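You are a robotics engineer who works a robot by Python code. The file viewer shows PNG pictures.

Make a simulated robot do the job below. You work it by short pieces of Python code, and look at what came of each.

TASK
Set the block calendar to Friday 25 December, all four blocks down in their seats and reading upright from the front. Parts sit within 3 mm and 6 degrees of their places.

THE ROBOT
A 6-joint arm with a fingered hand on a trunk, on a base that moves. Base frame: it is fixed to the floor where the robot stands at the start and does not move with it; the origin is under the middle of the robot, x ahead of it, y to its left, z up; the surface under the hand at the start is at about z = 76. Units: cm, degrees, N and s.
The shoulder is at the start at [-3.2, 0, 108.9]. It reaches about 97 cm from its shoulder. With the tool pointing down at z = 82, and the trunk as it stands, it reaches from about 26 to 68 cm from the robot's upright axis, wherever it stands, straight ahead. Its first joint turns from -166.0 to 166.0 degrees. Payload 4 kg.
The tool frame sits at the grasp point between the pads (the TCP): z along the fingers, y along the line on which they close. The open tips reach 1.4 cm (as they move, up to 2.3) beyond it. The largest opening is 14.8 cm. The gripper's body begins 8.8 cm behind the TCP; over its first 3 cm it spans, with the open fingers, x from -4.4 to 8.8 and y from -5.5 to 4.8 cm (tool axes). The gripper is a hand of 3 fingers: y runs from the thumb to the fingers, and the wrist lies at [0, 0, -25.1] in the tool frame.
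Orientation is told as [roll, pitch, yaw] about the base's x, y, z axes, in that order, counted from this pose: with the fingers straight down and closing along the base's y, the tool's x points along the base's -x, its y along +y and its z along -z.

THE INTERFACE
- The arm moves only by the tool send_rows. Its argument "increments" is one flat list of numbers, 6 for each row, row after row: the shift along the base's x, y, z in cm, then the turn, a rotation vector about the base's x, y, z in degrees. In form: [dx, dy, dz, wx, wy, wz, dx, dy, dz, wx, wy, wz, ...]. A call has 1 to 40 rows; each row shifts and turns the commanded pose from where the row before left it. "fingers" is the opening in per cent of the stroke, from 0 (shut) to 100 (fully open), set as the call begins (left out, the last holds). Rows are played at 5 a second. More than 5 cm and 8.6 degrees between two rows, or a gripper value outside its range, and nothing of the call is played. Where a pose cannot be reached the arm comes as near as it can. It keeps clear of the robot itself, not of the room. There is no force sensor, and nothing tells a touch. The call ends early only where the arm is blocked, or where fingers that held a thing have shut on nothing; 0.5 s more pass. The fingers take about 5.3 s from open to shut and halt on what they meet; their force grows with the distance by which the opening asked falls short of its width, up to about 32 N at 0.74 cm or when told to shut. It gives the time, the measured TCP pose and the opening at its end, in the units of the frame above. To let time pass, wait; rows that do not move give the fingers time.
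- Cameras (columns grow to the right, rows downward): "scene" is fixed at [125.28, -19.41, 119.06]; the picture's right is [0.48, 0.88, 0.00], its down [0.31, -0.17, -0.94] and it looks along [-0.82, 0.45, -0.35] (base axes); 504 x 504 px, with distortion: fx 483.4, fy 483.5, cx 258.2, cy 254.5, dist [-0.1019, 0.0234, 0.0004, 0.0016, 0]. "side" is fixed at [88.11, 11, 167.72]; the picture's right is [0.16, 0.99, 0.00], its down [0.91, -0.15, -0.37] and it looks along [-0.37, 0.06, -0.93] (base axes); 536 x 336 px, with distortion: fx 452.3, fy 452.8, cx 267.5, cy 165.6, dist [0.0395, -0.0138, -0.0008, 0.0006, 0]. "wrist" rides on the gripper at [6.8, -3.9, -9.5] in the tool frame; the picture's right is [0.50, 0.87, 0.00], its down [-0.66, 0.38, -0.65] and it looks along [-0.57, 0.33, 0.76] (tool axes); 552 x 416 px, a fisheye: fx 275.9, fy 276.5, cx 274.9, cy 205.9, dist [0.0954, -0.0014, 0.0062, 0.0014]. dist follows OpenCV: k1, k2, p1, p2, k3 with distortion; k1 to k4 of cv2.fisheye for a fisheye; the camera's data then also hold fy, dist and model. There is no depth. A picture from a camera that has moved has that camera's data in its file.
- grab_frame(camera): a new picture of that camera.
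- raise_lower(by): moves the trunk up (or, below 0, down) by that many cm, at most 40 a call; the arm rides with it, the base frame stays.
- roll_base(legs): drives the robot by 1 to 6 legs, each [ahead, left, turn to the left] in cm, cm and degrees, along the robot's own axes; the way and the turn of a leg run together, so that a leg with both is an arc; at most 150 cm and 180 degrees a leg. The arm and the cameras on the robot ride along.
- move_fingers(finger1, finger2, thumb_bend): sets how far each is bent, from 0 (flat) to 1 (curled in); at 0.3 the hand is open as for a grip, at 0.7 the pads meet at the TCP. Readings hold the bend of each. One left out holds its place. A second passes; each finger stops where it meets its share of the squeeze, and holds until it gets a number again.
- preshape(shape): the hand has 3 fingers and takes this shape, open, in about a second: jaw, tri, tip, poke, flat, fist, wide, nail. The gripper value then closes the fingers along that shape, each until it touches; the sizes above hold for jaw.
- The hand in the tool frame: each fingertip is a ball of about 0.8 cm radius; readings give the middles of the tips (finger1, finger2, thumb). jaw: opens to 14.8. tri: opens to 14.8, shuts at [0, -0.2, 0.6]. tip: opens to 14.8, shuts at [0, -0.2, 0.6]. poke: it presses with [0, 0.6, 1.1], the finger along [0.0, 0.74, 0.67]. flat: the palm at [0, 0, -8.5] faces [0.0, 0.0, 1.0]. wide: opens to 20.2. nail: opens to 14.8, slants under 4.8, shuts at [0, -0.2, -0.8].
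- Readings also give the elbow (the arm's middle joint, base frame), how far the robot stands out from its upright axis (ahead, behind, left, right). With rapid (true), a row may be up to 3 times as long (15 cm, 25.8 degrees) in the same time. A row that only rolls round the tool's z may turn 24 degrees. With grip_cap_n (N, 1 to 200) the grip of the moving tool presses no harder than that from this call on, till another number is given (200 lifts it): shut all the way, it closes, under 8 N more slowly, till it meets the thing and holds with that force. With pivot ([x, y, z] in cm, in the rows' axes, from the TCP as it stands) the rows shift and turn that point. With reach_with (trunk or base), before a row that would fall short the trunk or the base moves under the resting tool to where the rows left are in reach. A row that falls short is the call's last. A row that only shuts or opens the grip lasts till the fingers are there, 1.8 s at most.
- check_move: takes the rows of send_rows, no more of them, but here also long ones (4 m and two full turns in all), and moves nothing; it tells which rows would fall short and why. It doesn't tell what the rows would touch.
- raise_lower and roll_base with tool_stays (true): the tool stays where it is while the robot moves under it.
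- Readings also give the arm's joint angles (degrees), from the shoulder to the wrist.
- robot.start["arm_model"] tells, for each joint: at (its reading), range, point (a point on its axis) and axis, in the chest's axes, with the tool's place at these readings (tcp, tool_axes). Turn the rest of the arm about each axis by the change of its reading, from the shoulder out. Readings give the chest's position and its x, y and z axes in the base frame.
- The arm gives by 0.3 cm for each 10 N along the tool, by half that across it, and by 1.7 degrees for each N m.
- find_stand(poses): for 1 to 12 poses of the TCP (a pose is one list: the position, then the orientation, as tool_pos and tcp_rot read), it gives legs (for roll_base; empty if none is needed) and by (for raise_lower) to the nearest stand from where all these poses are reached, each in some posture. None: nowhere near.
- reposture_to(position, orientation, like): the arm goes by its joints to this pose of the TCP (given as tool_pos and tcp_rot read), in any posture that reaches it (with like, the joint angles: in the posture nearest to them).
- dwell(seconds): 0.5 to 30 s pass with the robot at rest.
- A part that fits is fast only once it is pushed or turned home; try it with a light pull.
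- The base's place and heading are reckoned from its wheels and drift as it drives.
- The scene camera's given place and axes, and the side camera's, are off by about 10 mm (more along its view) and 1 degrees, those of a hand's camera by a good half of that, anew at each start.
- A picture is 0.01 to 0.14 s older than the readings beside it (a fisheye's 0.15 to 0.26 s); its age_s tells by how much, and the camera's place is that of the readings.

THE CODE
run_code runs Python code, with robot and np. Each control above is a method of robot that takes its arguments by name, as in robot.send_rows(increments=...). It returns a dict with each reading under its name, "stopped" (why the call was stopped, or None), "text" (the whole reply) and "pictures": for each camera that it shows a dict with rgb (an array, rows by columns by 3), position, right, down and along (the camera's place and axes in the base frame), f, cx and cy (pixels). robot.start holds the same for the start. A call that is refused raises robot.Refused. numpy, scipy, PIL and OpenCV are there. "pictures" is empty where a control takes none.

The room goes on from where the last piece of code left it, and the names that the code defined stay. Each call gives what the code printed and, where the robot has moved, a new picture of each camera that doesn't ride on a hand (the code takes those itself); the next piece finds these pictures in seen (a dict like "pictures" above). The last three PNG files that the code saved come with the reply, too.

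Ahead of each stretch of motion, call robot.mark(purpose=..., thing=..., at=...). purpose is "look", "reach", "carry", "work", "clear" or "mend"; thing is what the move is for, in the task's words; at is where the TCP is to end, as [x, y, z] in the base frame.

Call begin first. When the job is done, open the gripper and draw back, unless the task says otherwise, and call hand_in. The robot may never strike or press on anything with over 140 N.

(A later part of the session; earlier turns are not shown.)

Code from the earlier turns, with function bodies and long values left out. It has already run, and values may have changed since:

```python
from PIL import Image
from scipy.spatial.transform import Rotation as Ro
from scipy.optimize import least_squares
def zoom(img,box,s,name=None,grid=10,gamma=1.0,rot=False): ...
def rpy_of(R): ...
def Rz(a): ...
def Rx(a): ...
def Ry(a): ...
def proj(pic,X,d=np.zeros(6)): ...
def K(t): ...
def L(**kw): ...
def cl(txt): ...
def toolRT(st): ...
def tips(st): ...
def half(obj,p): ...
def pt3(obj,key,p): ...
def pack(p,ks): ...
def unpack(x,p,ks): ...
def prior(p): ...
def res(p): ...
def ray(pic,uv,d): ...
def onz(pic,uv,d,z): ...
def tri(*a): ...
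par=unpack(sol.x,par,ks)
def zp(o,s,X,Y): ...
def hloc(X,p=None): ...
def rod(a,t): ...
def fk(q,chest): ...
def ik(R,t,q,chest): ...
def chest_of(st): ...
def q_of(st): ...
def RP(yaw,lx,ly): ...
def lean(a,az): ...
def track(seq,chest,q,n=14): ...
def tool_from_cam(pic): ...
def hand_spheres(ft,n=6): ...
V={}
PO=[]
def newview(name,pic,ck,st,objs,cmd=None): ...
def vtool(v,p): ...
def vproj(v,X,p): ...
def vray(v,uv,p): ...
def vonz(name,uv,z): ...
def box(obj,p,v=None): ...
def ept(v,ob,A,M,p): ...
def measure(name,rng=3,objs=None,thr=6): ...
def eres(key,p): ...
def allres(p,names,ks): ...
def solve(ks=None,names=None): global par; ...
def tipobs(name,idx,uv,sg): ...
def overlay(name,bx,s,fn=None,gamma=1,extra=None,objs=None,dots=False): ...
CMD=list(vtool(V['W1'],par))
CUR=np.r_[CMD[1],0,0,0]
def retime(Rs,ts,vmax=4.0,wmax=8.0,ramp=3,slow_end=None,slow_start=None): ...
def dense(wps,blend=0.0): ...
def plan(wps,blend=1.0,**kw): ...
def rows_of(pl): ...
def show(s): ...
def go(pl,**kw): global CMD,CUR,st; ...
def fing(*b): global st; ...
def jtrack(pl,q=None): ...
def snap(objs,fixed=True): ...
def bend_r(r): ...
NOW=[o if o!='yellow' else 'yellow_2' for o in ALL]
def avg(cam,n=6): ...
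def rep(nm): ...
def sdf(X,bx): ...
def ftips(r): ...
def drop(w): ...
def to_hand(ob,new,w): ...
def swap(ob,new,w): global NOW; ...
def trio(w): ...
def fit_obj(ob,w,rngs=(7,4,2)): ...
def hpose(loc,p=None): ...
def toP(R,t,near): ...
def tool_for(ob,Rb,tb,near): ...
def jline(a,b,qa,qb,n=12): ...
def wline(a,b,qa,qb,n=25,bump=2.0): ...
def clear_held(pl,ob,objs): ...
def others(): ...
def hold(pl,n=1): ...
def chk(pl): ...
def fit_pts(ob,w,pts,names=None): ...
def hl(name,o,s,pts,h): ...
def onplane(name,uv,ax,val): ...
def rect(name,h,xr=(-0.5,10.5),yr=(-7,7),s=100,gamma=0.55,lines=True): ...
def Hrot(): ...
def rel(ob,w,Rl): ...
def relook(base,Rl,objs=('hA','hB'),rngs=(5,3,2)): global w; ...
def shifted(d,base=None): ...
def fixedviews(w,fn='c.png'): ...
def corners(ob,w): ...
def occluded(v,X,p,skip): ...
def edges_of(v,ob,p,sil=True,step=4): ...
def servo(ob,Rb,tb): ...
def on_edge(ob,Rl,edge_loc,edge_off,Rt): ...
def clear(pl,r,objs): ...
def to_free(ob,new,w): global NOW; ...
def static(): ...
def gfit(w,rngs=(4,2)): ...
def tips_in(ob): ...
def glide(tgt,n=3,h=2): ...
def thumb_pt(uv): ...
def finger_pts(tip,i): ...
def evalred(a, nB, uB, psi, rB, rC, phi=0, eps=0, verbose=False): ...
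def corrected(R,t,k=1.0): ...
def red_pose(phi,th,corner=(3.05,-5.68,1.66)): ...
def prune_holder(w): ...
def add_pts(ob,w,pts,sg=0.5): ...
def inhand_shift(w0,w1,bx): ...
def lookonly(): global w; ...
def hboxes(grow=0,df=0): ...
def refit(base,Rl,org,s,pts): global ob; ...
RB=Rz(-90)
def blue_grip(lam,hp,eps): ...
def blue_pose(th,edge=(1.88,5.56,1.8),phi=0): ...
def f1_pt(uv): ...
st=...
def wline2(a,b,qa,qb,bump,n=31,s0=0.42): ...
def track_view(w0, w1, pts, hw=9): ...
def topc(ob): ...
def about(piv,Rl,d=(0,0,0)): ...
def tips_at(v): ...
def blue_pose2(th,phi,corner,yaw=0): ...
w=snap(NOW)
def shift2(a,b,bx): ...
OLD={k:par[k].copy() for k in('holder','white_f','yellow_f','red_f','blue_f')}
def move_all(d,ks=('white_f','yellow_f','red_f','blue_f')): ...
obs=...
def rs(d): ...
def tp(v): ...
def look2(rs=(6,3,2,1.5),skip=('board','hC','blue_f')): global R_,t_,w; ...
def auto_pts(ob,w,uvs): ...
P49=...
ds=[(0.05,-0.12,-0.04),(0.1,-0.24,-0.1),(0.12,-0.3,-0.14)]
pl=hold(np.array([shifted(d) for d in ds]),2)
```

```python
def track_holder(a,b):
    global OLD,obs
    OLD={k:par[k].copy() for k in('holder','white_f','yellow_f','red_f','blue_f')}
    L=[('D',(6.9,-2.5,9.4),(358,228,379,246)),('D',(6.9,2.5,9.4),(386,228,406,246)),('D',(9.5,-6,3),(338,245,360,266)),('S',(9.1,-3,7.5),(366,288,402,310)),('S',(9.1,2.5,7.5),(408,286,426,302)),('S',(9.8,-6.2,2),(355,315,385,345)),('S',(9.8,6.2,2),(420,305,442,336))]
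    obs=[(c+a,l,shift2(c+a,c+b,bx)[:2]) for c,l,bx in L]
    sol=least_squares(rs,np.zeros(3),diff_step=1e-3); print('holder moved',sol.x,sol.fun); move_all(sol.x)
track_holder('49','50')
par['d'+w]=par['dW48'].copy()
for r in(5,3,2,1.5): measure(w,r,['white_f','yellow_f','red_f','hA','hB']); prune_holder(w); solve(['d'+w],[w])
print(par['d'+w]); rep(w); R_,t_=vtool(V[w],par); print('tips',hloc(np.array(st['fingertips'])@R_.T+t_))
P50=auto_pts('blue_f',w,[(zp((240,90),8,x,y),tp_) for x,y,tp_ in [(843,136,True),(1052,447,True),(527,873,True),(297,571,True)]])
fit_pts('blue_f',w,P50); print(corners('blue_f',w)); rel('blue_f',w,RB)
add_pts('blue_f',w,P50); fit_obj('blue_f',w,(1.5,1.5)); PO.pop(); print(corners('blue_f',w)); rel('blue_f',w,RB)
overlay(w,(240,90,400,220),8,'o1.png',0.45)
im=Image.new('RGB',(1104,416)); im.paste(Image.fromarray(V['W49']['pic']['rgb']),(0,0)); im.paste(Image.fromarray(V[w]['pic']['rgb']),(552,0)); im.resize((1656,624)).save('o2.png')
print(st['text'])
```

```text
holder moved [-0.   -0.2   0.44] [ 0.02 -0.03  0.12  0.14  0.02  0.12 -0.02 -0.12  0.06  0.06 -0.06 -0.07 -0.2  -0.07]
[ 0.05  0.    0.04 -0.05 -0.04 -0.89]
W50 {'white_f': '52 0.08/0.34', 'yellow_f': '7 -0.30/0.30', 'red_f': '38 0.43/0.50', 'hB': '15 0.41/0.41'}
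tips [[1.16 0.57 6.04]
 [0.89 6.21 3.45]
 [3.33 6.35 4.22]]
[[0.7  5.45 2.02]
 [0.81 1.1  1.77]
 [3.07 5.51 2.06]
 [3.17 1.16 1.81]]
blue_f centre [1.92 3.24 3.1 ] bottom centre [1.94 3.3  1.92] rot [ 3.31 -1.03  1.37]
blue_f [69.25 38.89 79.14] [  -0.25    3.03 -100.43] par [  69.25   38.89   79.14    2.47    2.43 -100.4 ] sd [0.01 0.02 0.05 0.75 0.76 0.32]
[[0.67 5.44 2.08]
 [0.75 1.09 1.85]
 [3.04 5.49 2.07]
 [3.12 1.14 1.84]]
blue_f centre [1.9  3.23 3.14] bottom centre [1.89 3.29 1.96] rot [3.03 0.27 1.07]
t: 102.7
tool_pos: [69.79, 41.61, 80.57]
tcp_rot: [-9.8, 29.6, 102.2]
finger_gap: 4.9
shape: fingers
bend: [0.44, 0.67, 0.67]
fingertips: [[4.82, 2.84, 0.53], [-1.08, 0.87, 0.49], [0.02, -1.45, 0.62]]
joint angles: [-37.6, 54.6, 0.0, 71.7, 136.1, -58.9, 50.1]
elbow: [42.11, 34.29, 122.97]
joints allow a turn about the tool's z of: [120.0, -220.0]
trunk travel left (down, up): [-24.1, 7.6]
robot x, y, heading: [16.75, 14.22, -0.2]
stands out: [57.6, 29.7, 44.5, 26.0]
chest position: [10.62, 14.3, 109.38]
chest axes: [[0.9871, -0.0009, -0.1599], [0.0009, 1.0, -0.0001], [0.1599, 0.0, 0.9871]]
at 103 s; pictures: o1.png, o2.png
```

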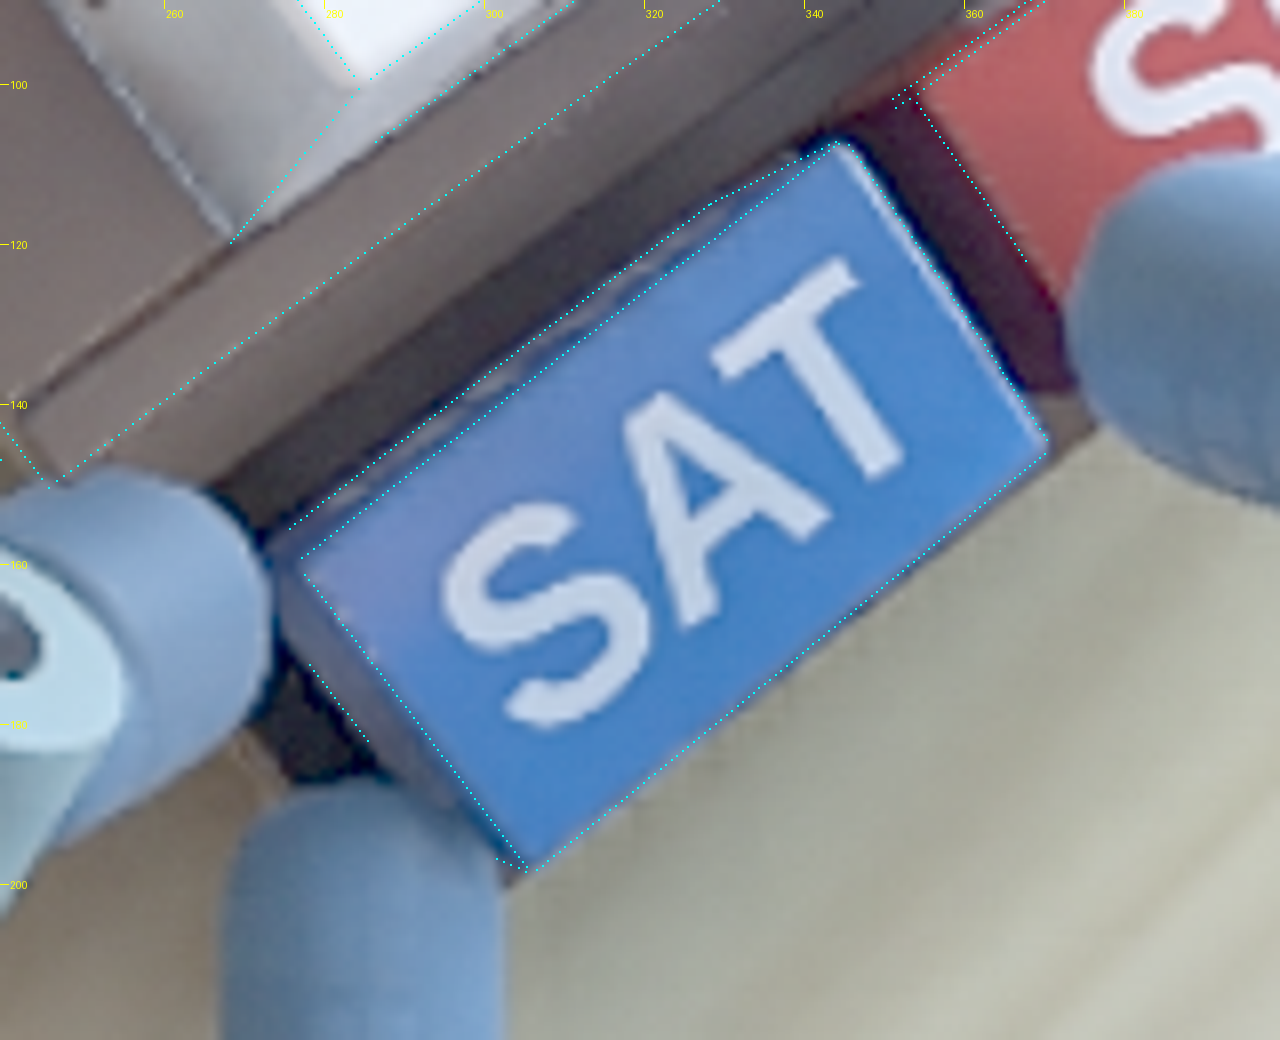

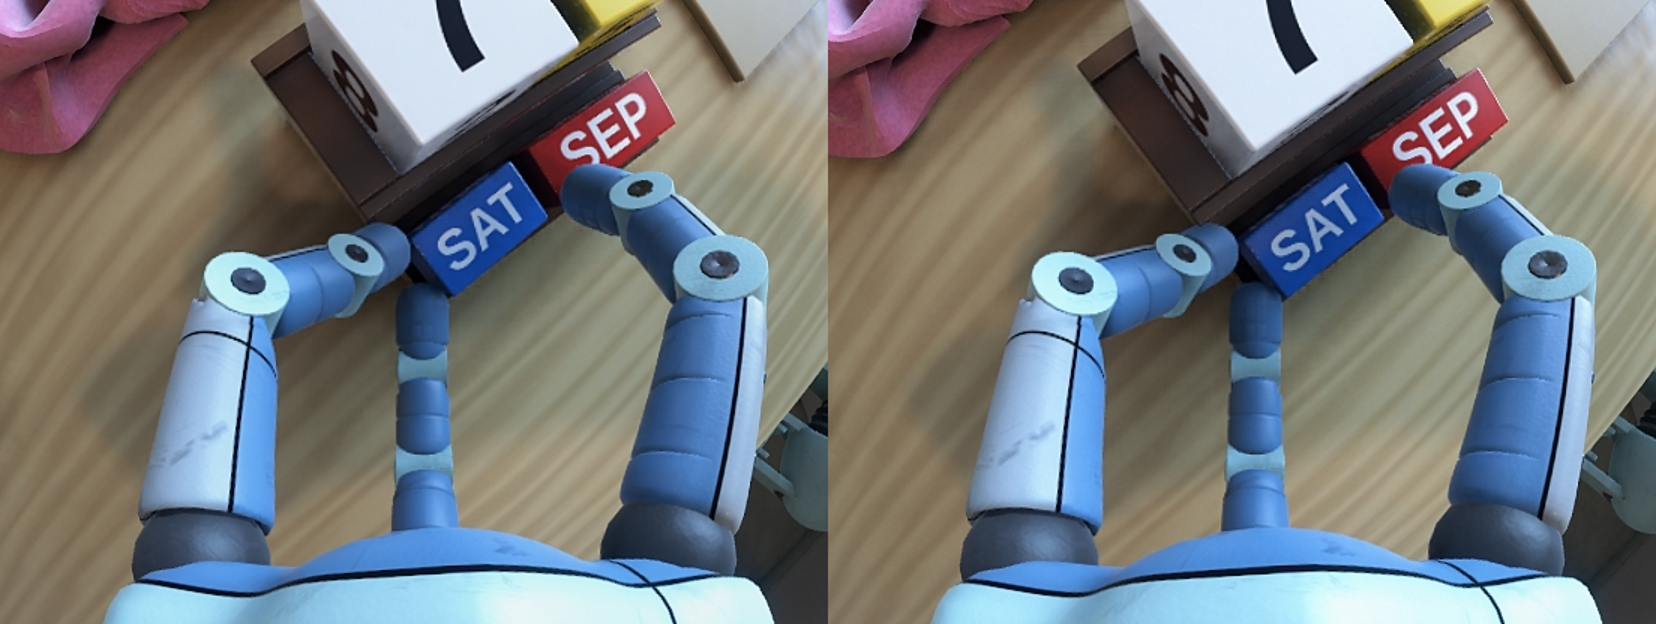

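```python
ds=[(-0.03,0.25,0.14),(-0.15,0.8,0.4),(-0.6,1.7,0.9),(-1.5,2.5,1.6),(-2.4,3.0,2.2),(-2.8,3.2,2.5)]
pl=hold(np.array([shifted(d) for d in ds]),1)
print(clear(pl[1:],[5.55,1.35,1.35],['white_f','yellow_f','red_f','blue_f']))
if chk(pl):
    robot.mark(purpose='clear',thing='weekday block (FRI)',at=[float(x) for x in pl[-1,:3]])
    go(pl); a_=w[1:]; w=snap(NOW); track_holder(a_,w[1:])
    for r in(6,3,2,1.5): measure(w,r,['white_f','yellow_f','red_f','hA','hB']); prune_holder(w); solve(['d'+w],[w])
    print(par['d'+w]); rep(w)
    par['blue_f']=np.r_[hpose((1.89,3.32,3.0)),np.degrees(Ro.from_matrix(Hrot()@RB).as_rotvec())]
    overlay(w,(200,0,480,200),5,'o1.png',0.5); fixedviews(w); rect(w,2.18,(-0.5,4.5),(-6,8),gamma=.45).save('o3.png')
```

```text
{'white_f': 2.3, 'yellow_f': 3.39, 'red_f': 1.88, 'blue_f': 1.03, 'table': 3.2, 'holder': 0.78}
every row is in reach
{'t': 104.4, 'tool_pos': [67.53, 45.25, 83.29], 'tcp_rot': [-9.8, 29.6, 102.2], 'finger_gap': 4.9, 'bend': [0.44, 0.67, 0.67], 'fingertips': [[4.82, 2.84, 0.53], [-1.24, 0.67, 0.63], [0.02, -1.45, 0.62]], 'joint angles': [-41.6, 53.2, 0.0, 70.4, 138.1, -63.1, 50.8], 'chest position': [10.61, 14.3, 109.38], 'stopped': None}
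rows 7 err [ 0.04 -0.11 -0.  ] [ 0.16 -0.18 -0.04]
holder moved [ 0.   -0.01 -0.01] [-0.05  0.03 -0.05  0.01 -0.02  0.01 -0.05  0.02 -0.04  0.02 -0.06  0.    0.25 -0.26]
[ 0.27  0.04 -0.04  0.01 -0.09 -1.03]
W51 {'white_f': '16 0.13/0.18', 'red_f': '45 0.11/0.35', 'hA': '20 -0.24/0.34', 'hB': '5 0.05/0.05'}
at 104 s; pictures: scene, side, o1.png, c.png, o3.png
```

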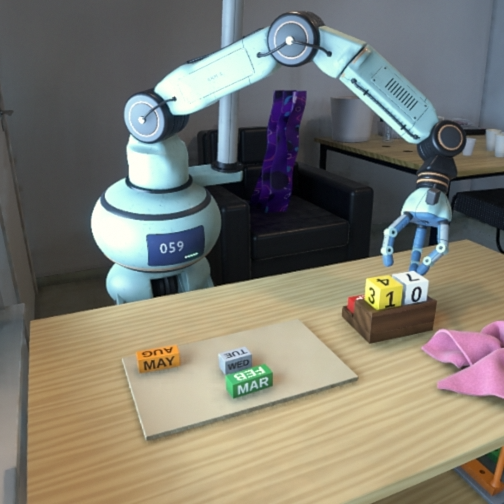

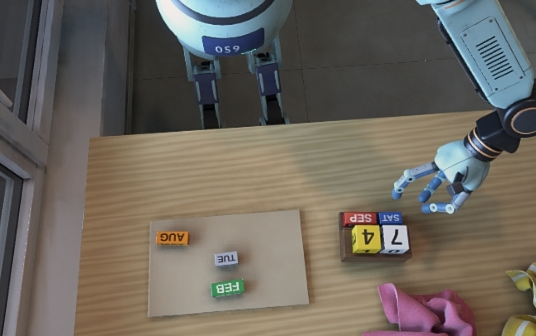

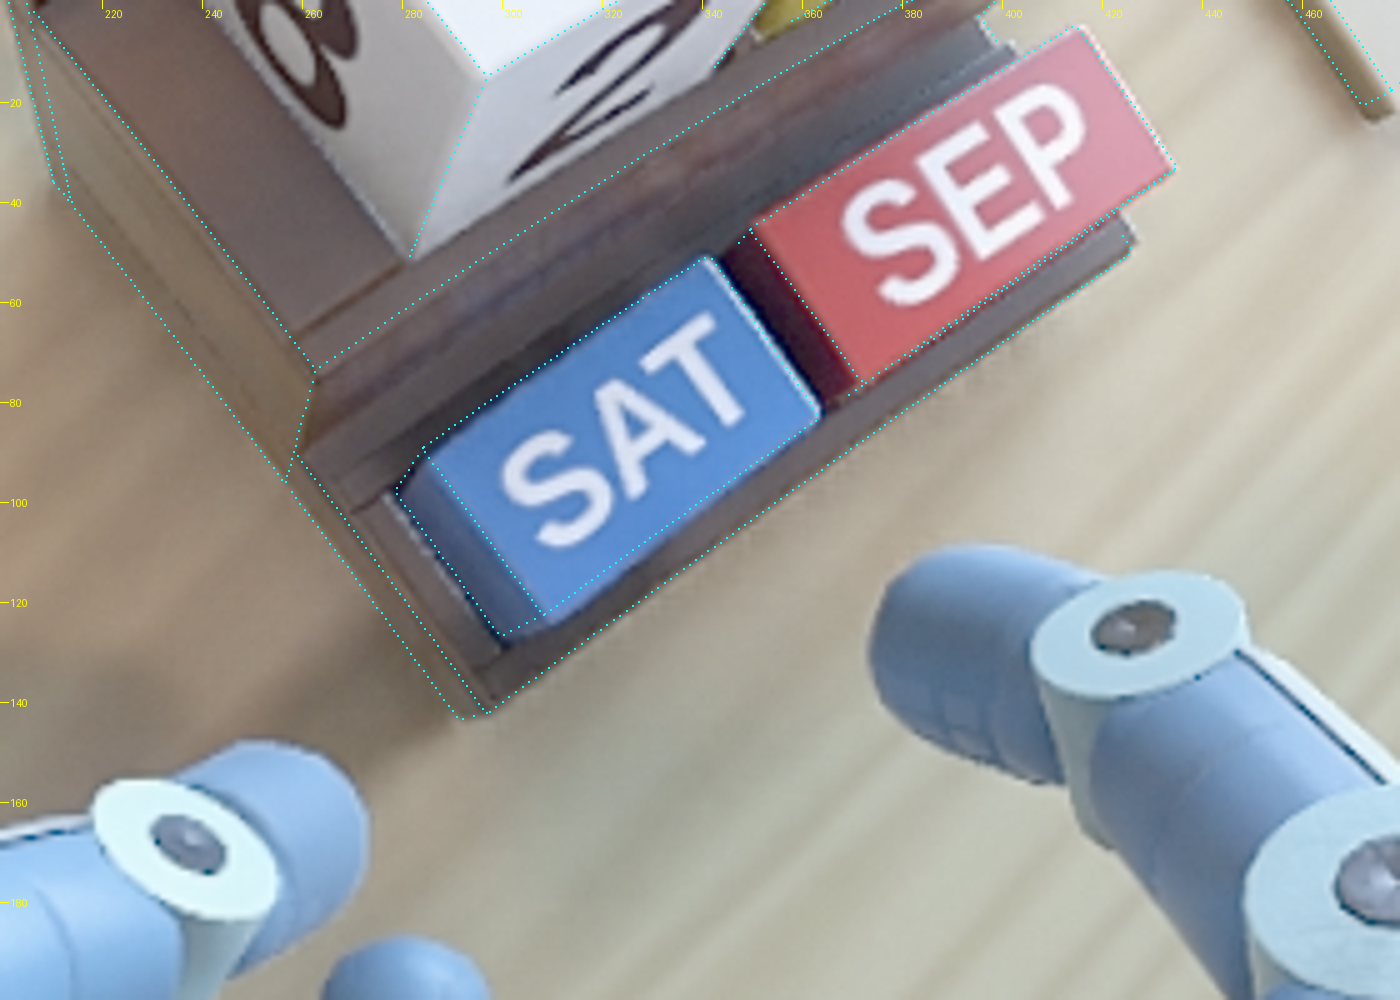

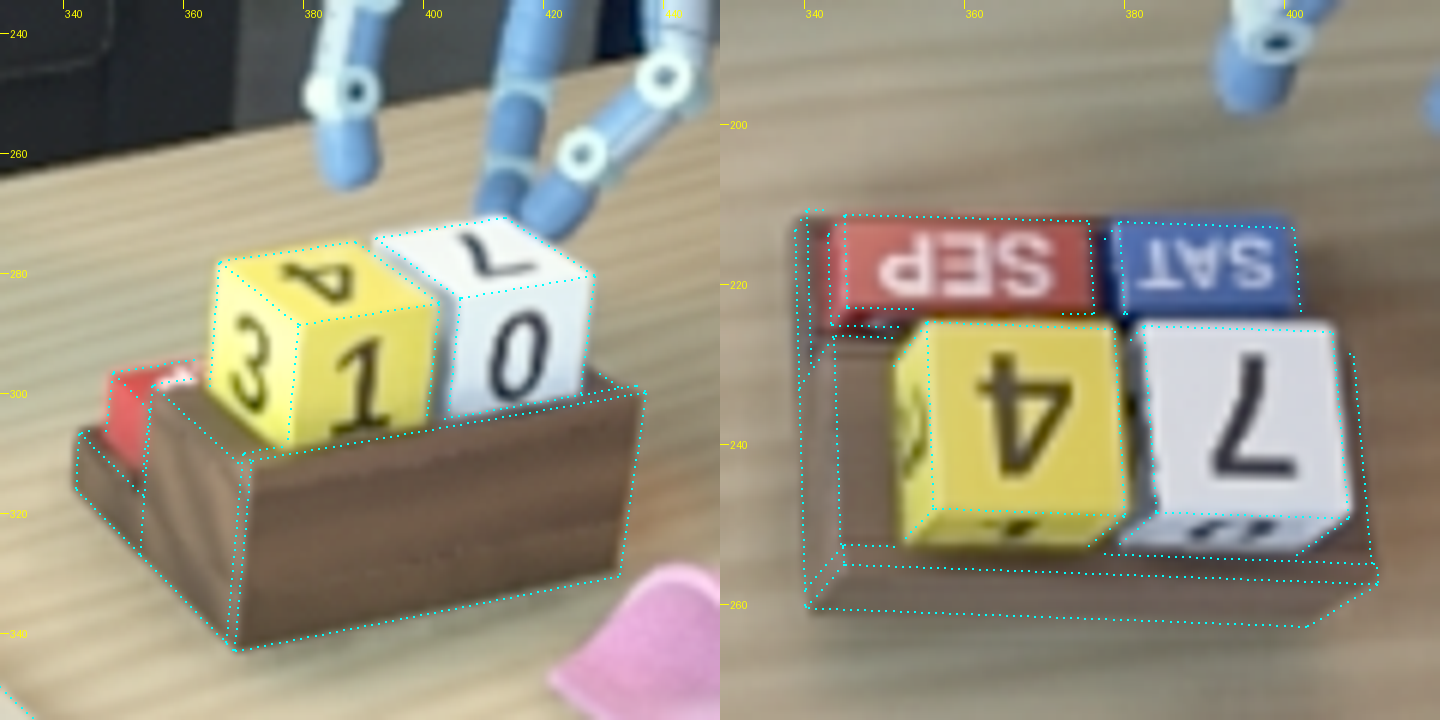

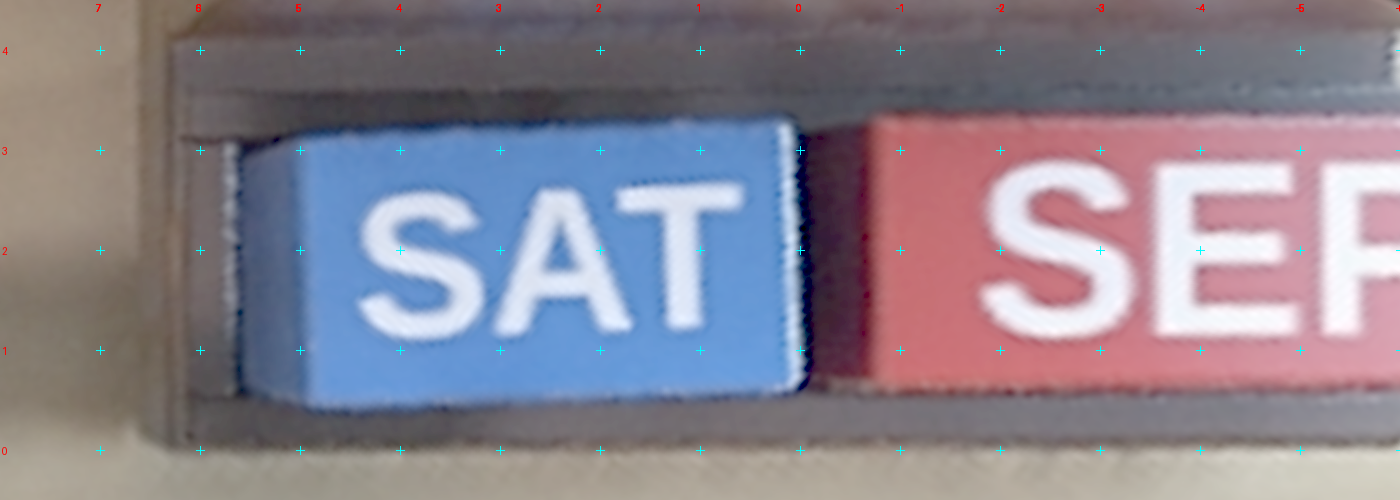

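```python
V[w]['pic']['rgb']=avg('wrist',8)['rgb']
for r in(3,2,1.5): measure(w,r,['white_f','yellow_f','red_f','hA','hB']); prune_holder(w); solve(['d'+w],[w])
print(par['d'+w]); rep(w)
zoom(V[w]['pic']['rgb'],(260,35,390,150),10,gamma=.55,grid=10).save('o1.png')
rect(w,2.18,(-0.5,4.5),(-1,7),s=170,gamma=.5).save('o2.png')
rect(w,4.18,(-0.5,4.5),(-7,7),s=100,gamma=.6).save('o3.png')
```

```text
[ 0.27  0.04 -0.04  0.01 -0.08 -1.02]
W51 {'white_f': '16 0.14/0.17', 'red_f': '46 0.09/0.35', 'hA': '20 -0.27/0.34', 'hB': '6 0.04/0.04'}
at 104 s; pictures: o1.png, o2.png, o3.png
```

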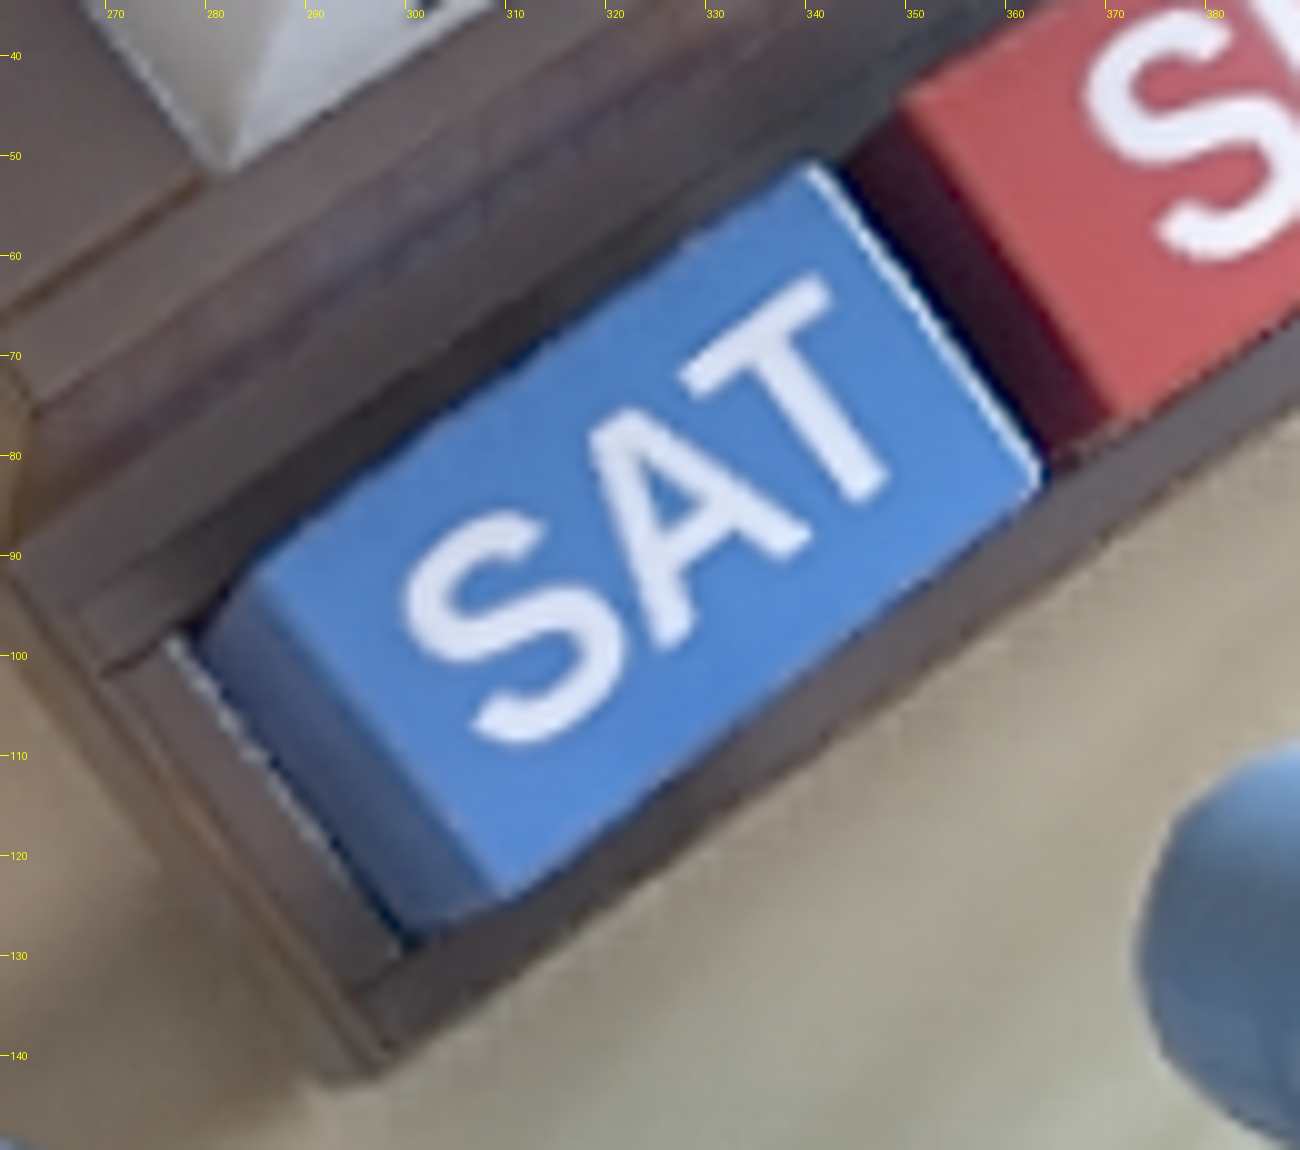

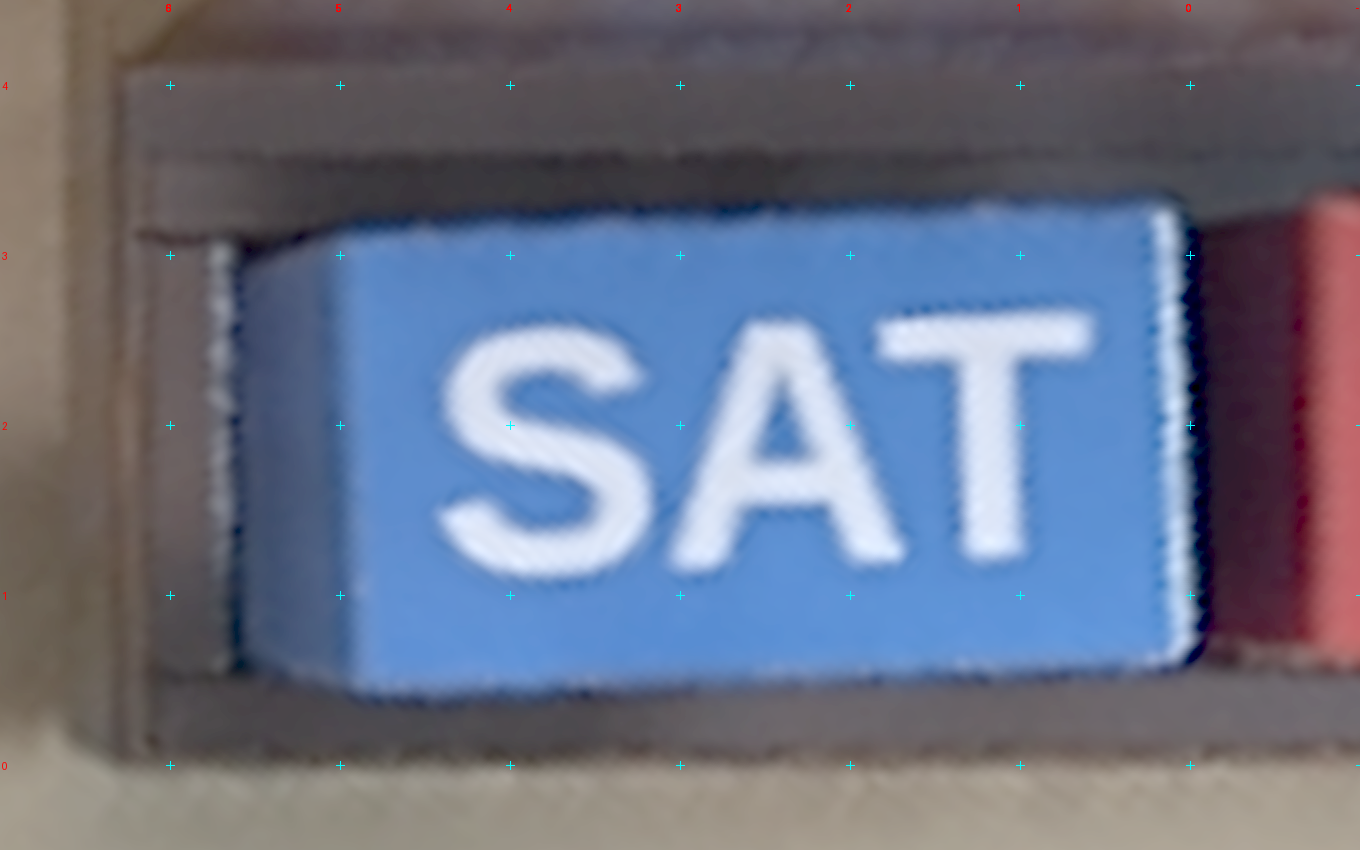

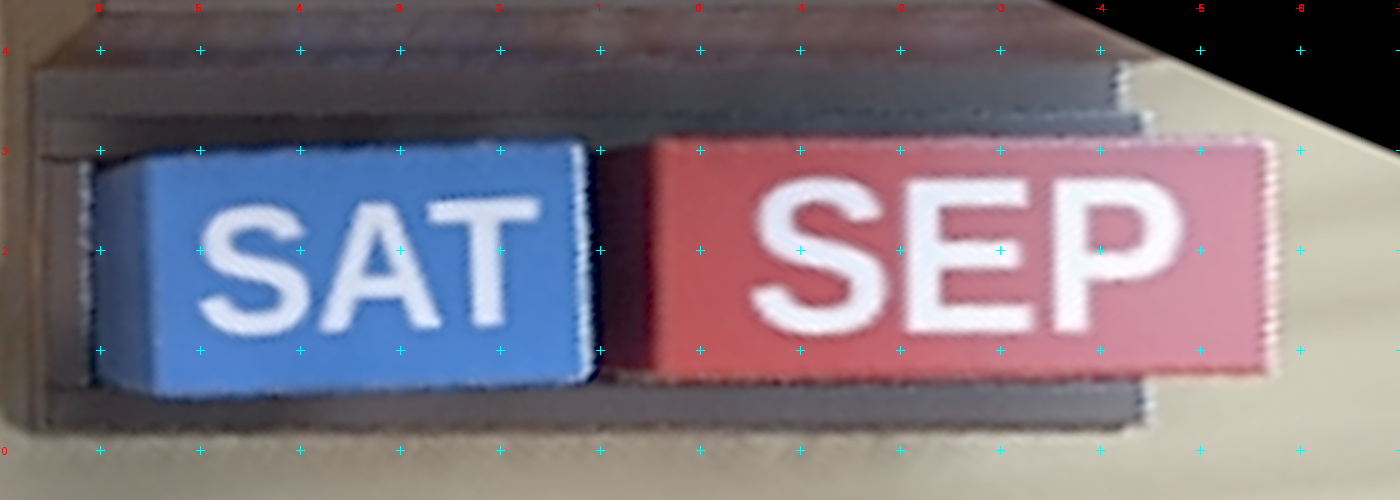

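```python
P51=auto_pts('blue_f',w,[(zp((260,35),10,x,y),tp_) for x,y,tp_ in [(817,152,True),(1050,478,True),(503,903,True),(253,568,True)]])
fit_pts('blue_f',w,P51); print(corners('blue_f',w)); rel('blue_f',w,RB)
add_pts('blue_f',w,P51); fit_obj('blue_f',w,(1.5,1.5)); PO.pop(); print(corners('blue_f',w)); rel('blue_f',w,RB)
print('cam',hloc(V[w]['pic']['position'])); print(CUR)
```

```text
[[0.61 5.46 1.86]
 [0.76 1.1  1.88]
 [2.97 5.54 1.9 ]
 [3.13 1.19 1.93]]
blue_f centre [1.85 3.33 3.08] bottom centre [1.87 3.32 1.89] rot [-0.27 -1.11  2.04]
blue_f [69.21 39.07 79.23] [  0.16   0.97 -99.46] par [ 69.21  39.07  79.23   0.96   0.57 -99.46] sd [0.02 0.02 0.05 0.96 1.08 0.28]
[[0.56 5.56 2.08]
 [0.71 1.21 2.  ]
 [2.93 5.65 2.08]
 [3.08 1.29 2.01]]
blue_f centre [1.82 3.41 3.23] bottom centre [1.82 3.43 2.04] rot [ 0.97 -0.15  2.04]
cam [[-50.77 -51.17 -85.5 ]]
[  67.49   45.36   83.29 -255.1   -16.06   26.61]
at 104 s; pictures: none, as the robot has not moved
```

```python
Xs=np.array([hpose(l) for l in [(0,6.2,0),(0,-6.2,0),(0.6,5.6,4.2),(0.6,-5.8,4.2),(4.7,4.7,9.4),(4.7,-4.8,9.4),(0.6,0,2),(0.6,3,3),(0.6,-3,3)]])
HS=hand_spheres(ftips([8.2,8.2,8.2])); camT=np.array([6.8,-3.9,-9.5]); res=[]
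for d in [(-12,0,6),(-14,0,6),(-16,0,7),(-14,-4,6),(-16,-3,8)]:
  for a in range(0,-41,-5):
    for b in range(0,31,10):
      for c in range(-20,41,10):
        Rl=Rz(c)@Ry(a)@Rx(b); Rw=Hrot()@Rl@Hrot().T; R=Rw@CMD[0]; t=CMD[1]+Hrot()@np.array(d,float); Xt=(Xs-t)@R
        uv=proj(V[w]['pic'],Xt,par['cw'])
        if uv[:,0].min()<10 or uv[:,0].max()>542 or uv[:,1].min()<10 or uv[:,1].max()>330: continue
        D=Xt-camT; D/=np.linalg.norm(D,axis=1)[:,None]; Hh=HS-camT; dist=np.linalg.norm(np.cross(D[:,None],Hh[None]),axis=2).min()
        if dist<1.0: continue
        res.append((np.degrees(Ro.from_matrix(Rl).magnitude()),d,a,b,c,hloc(R@camT+t)[0].round(1)))
for d in sorted(set(r[1] for r in res)):
    for r in sorted([r for r in res if r[1]==d],key=lambda r:r[0])[:3]: print(r)
```

```text
(np.float64(35.927720259662706), (-16, -3, 8), -30, 0, -20, array([-20.8,   7.6,  27. ]))
(np.float64(36.35752053766216), (-16, -3, 8), -35, 0, -10, array([-22. ,   7.1,  26.6]))
(np.float64(39.82803839451911), (-16, -3, 8), -35, 10, -20, array([-22.3,   6. ,  26.4]))
(np.float64(40.15542968637123), (-16, 0, 7), -35, 0, -20, array([-21.7,  11. ,  25.6]))
(np.float64(41.18134335105359), (-16, 0, 7), -40, 0, -10, array([-22.9,  10.3,  25.1]))
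(np.float64(44.03439580934598), (-16, 0, 7), -40, 10, -20, array([-23.2,   9.3,  25. ]))
(np.float64(36.35752053766216), (-14, -4, 6), -35, 0, -10, array([-20. ,   6.1,  24.6]))
(np.float64(39.82803839451911), (-14, -4, 6), -35, 10, -20, array([-20.3,   5. ,  24.4]))
(np.float64(40.0), (-14, -4, 6), -40, 0, 0, array([-21. ,   5.3,  24.1]))
(np.float64(41.18134335105359), (-14, 0, 6), -40, 0, -10, array([-20.9,  10.3,  24.1]))
(np.float64(44.537488990593765), (-14, 0, 6), -40, 0, -20, array([-20.6,  11.3,  24.1]))
(np.float64(40.15542968637123), (-12, 0, 6), -35, 0, -20, array([-17.7,  11. ,  24.6]))
(np.float64(41.18134335105359), (-12, 0, 6), -40, 0, -10, array([-18.9,  10.3,  24.1]))
(np.float64(44.537488990593765), (-12, 0, 6), -40, 0, -20, array([-18.6,  11.3,  24.1]))
at 104 s; pictures: none, as the robot has not moved
```

```python
res=[]
for d in [(-10,-3,9),(-12,-3,9),(-12,-4,11),(-14,-4,8),(-14,-4,11)]:
  for a in range(0,-41,-5):
    for b in range(0,21,10):
      for c in range(-30,11,10):
        Rl=Rz(c)@Ry(a)@Rx(b); Rw=Hrot()@Rl@Hrot().T; R=Rw@CMD[0]; t=CMD[1]+Hrot()@np.array(d,float); Xt=(Xs-t)@R
        uv=proj(V[w]['pic'],Xt,par['cw'])
        if uv[:,0].min()<10 or uv[:,0].max()>542 or uv[:,1].min()<6 or uv[:,1].max()>330: continue
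        D=Xt-camT; D/=np.linalg.norm(D,axis=1)[:,None]; Hh=HS-camT; dist=np.linalg.norm(np.cross(D[:,None],Hh[None]),axis=2).min()
        if dist<1.0: continue
        res.append((round(float(np.degrees(Ro.from_matrix(Rl).magnitude()))),d,a,b,c,hloc(R@camT+t)[0].round(1),toP(R,t,CUR[3])))
for d in sorted(set(r[1] for r in res)):
    for r in sorted([r for r in res if r[1]==d],key=lambda r:r[0])[:2]:
        pl=plan([r[-1]]); print(r,len(pl),jtrack(pl)[-1])
```

```text
(32, (-14, -4, 8), -30, 0, -10, array([-19.,   6.,  27.]), array([  52.97,   44.23,   91.29, -271.71,  -36.41,   41.84])) 7 [-60.28  41.89  99.3  119.19 -76.99 102.22   0.  ]
(33, (-14, -4, 8), -15, 0, -30, array([-15.7,   5.6,  27.6]), array([  52.97,   44.23,   91.29, -288.26,  -10.52,   41.22])) 7 [-53.31  42.99  85.06 141.26 -81.28  91.44   0.  ]
(25, (-14, -4, 11), -25, 0, 0, array([-18. ,   5.3,  30.3]), array([  52.97,   44.23,   94.29, -260.52,  -38.69,   33.32])) 7 [-60.58  33.58 106.38 116.45 -70.46  94.2    0.  ]
(27, (-14, -4, 11), -25, 0, -10, array([-17.9,   5.8,  30.3]), array([  52.97,   44.23,   94.29, -270.52,  -32.31,   39.54])) 7 [-59.56  36.89  99.07 123.45 -76.39  94.62   0.  ]
(22, (-12, -4, 11), -20, 0, -10, array([-14.9,   5.6,  30.5]), array([  54.93,   43.83,   94.29, -269.37,  -28.17,   37.3 ])) 7 [-56.24  36.07  96.6  126.27 -73.86  87.48   0.  ]
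(25, (-12, -4, 11), -15, 0, -20, array([-13.8,   5.5,  30.6]), array([  54.93,   43.83,   94.29, -278.26,  -17.51,   38.77])) 7 [-53.53  38.14  88.9  135.84 -78.32  84.52   0.  ]
(27, (-12, -3, 9), -25, 0, -10, array([-15.9,   6.8,  28.3]), array([  55.13,   44.81,   92.29, -270.52,  -32.31,   39.54])) 6 [-57.64  40.57  95.25 122.28 -75.33  93.75   0.  ]
(30, (-12, -3, 9), -30, 0, 0, array([-17. ,   6.3,  28. ]), array([  55.13,   44.81,   92.29, -261.71,  -43.12,   34.88])) 6 [-59.63  38.76 103.74 111.14 -71.73  99.55   0.  ]
(25, (-10, -3, 9), -25, 0, 0, array([-14. ,   6.3,  28.3]), array([  57.09,   44.41,   92.29, -260.52,  -38.69,   33.32])) 6 [-56.42  37.68 101.24 114.08 -68.46  91.96   0.  ]
(27, (-10, -3, 9), -25, 0, -10, array([-13.9,   6.8,  28.3]), array([  57.09,   44.41,   92.29, -270.52,  -32.31,   39.54])) 6 [-55.7   41.14  93.44 121.38 -74.83  91.91   0.  ]
at 104 s; pictures: none, as the robot has not moved
```

```python
tgt=np.array([54.93,43.83,94.29,-269.37,-28.17,37.3]); pl=glide(tgt,10,0)
print(clear(pl[:3],[6.5,2.5,2.5],['white_f','yellow_f','red_f','blue_f'])); print(clear(pl[3:],[8.2,8.2,8.2],['white_f','yellow_f','red_f','blue_f']))
if chk(pl):
    robot.mark(purpose='clear',thing='block calendar',at=[float(x) for x in tgt[:3]])
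    go(pl,fingers=100)
    import time; time.sleep(2.5)
    w=snap(NOW); V[w]['pic']['rgb']=avg('wrist',8)['rgb']
    for r in(6,3,2,1.5): measure(w,r,['white_f','yellow_f','red_f','hA','hB']); prune_holder(w); solve(['d'+w],[w])
    print(par['d'+w]); rep(w)
    Image.fromarray(V[w]['pic']['rgb']).resize((1104,832),Image.BICUBIC).save('o1.png')
    uv=vproj(V[w],Xs,par); x0=int(uv[:,0].min())-25; BX=(x0,0,x0+190,150)
    zoom(V[w]['pic']['rgb'],BX,7,gamma=.6,grid=20).save('o2.png'); overlay(w,BX,7,'o3.png',0.6)
```

```text
{'white_f': 5.89, 'yellow_f': 7.27, 'red_f': 6.14, 'blue_f': 4.76, 'table': 5.39, 'holder': 4.89}
{'white_f': 6.95, 'yellow_f': 11.4, 'red_f': 11.74, 'blue_f': 9.25, 'table': 5.24, 'holder': 8.32}
every row is in reach
{'t': 106.8, 'tool_pos': [55.01, 43.77, 94.29], 'tcp_rot': [-32.3, 35.9, 79.9], 'finger_gap': 14.76, 'bend': [0.3, 0.3, 0.3], 'fingertips': [[7.11, 4.13, 0.57], [-7.08, 4.1, 0.59], [0.0, -8.11, 0.56]], 'joint angles': [-56.0, 36.1, 0.0, 96.7, 126.1, -73.7, 87.4], 'chest position': [10.61, 14.3, 109.38], 'stopped': None}
rows 10 err [ 0.08 -0.06  0.  ] [-0.04 -0.03 -0.01]
[ 0.35 -0.05 -0.14  1.    0.07 -0.04]
W52 {'white_f': '52 -0.24/0.26', 'yellow_f': '40 -0.04/0.17', 'red_f': '25 -0.15/0.57', 'hA': '11 0.12/0.38', 'hB': '21 -0.23/0.23'}
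at 107 s; pictures: scene, side, o1.png, o2.png, o3.png
```

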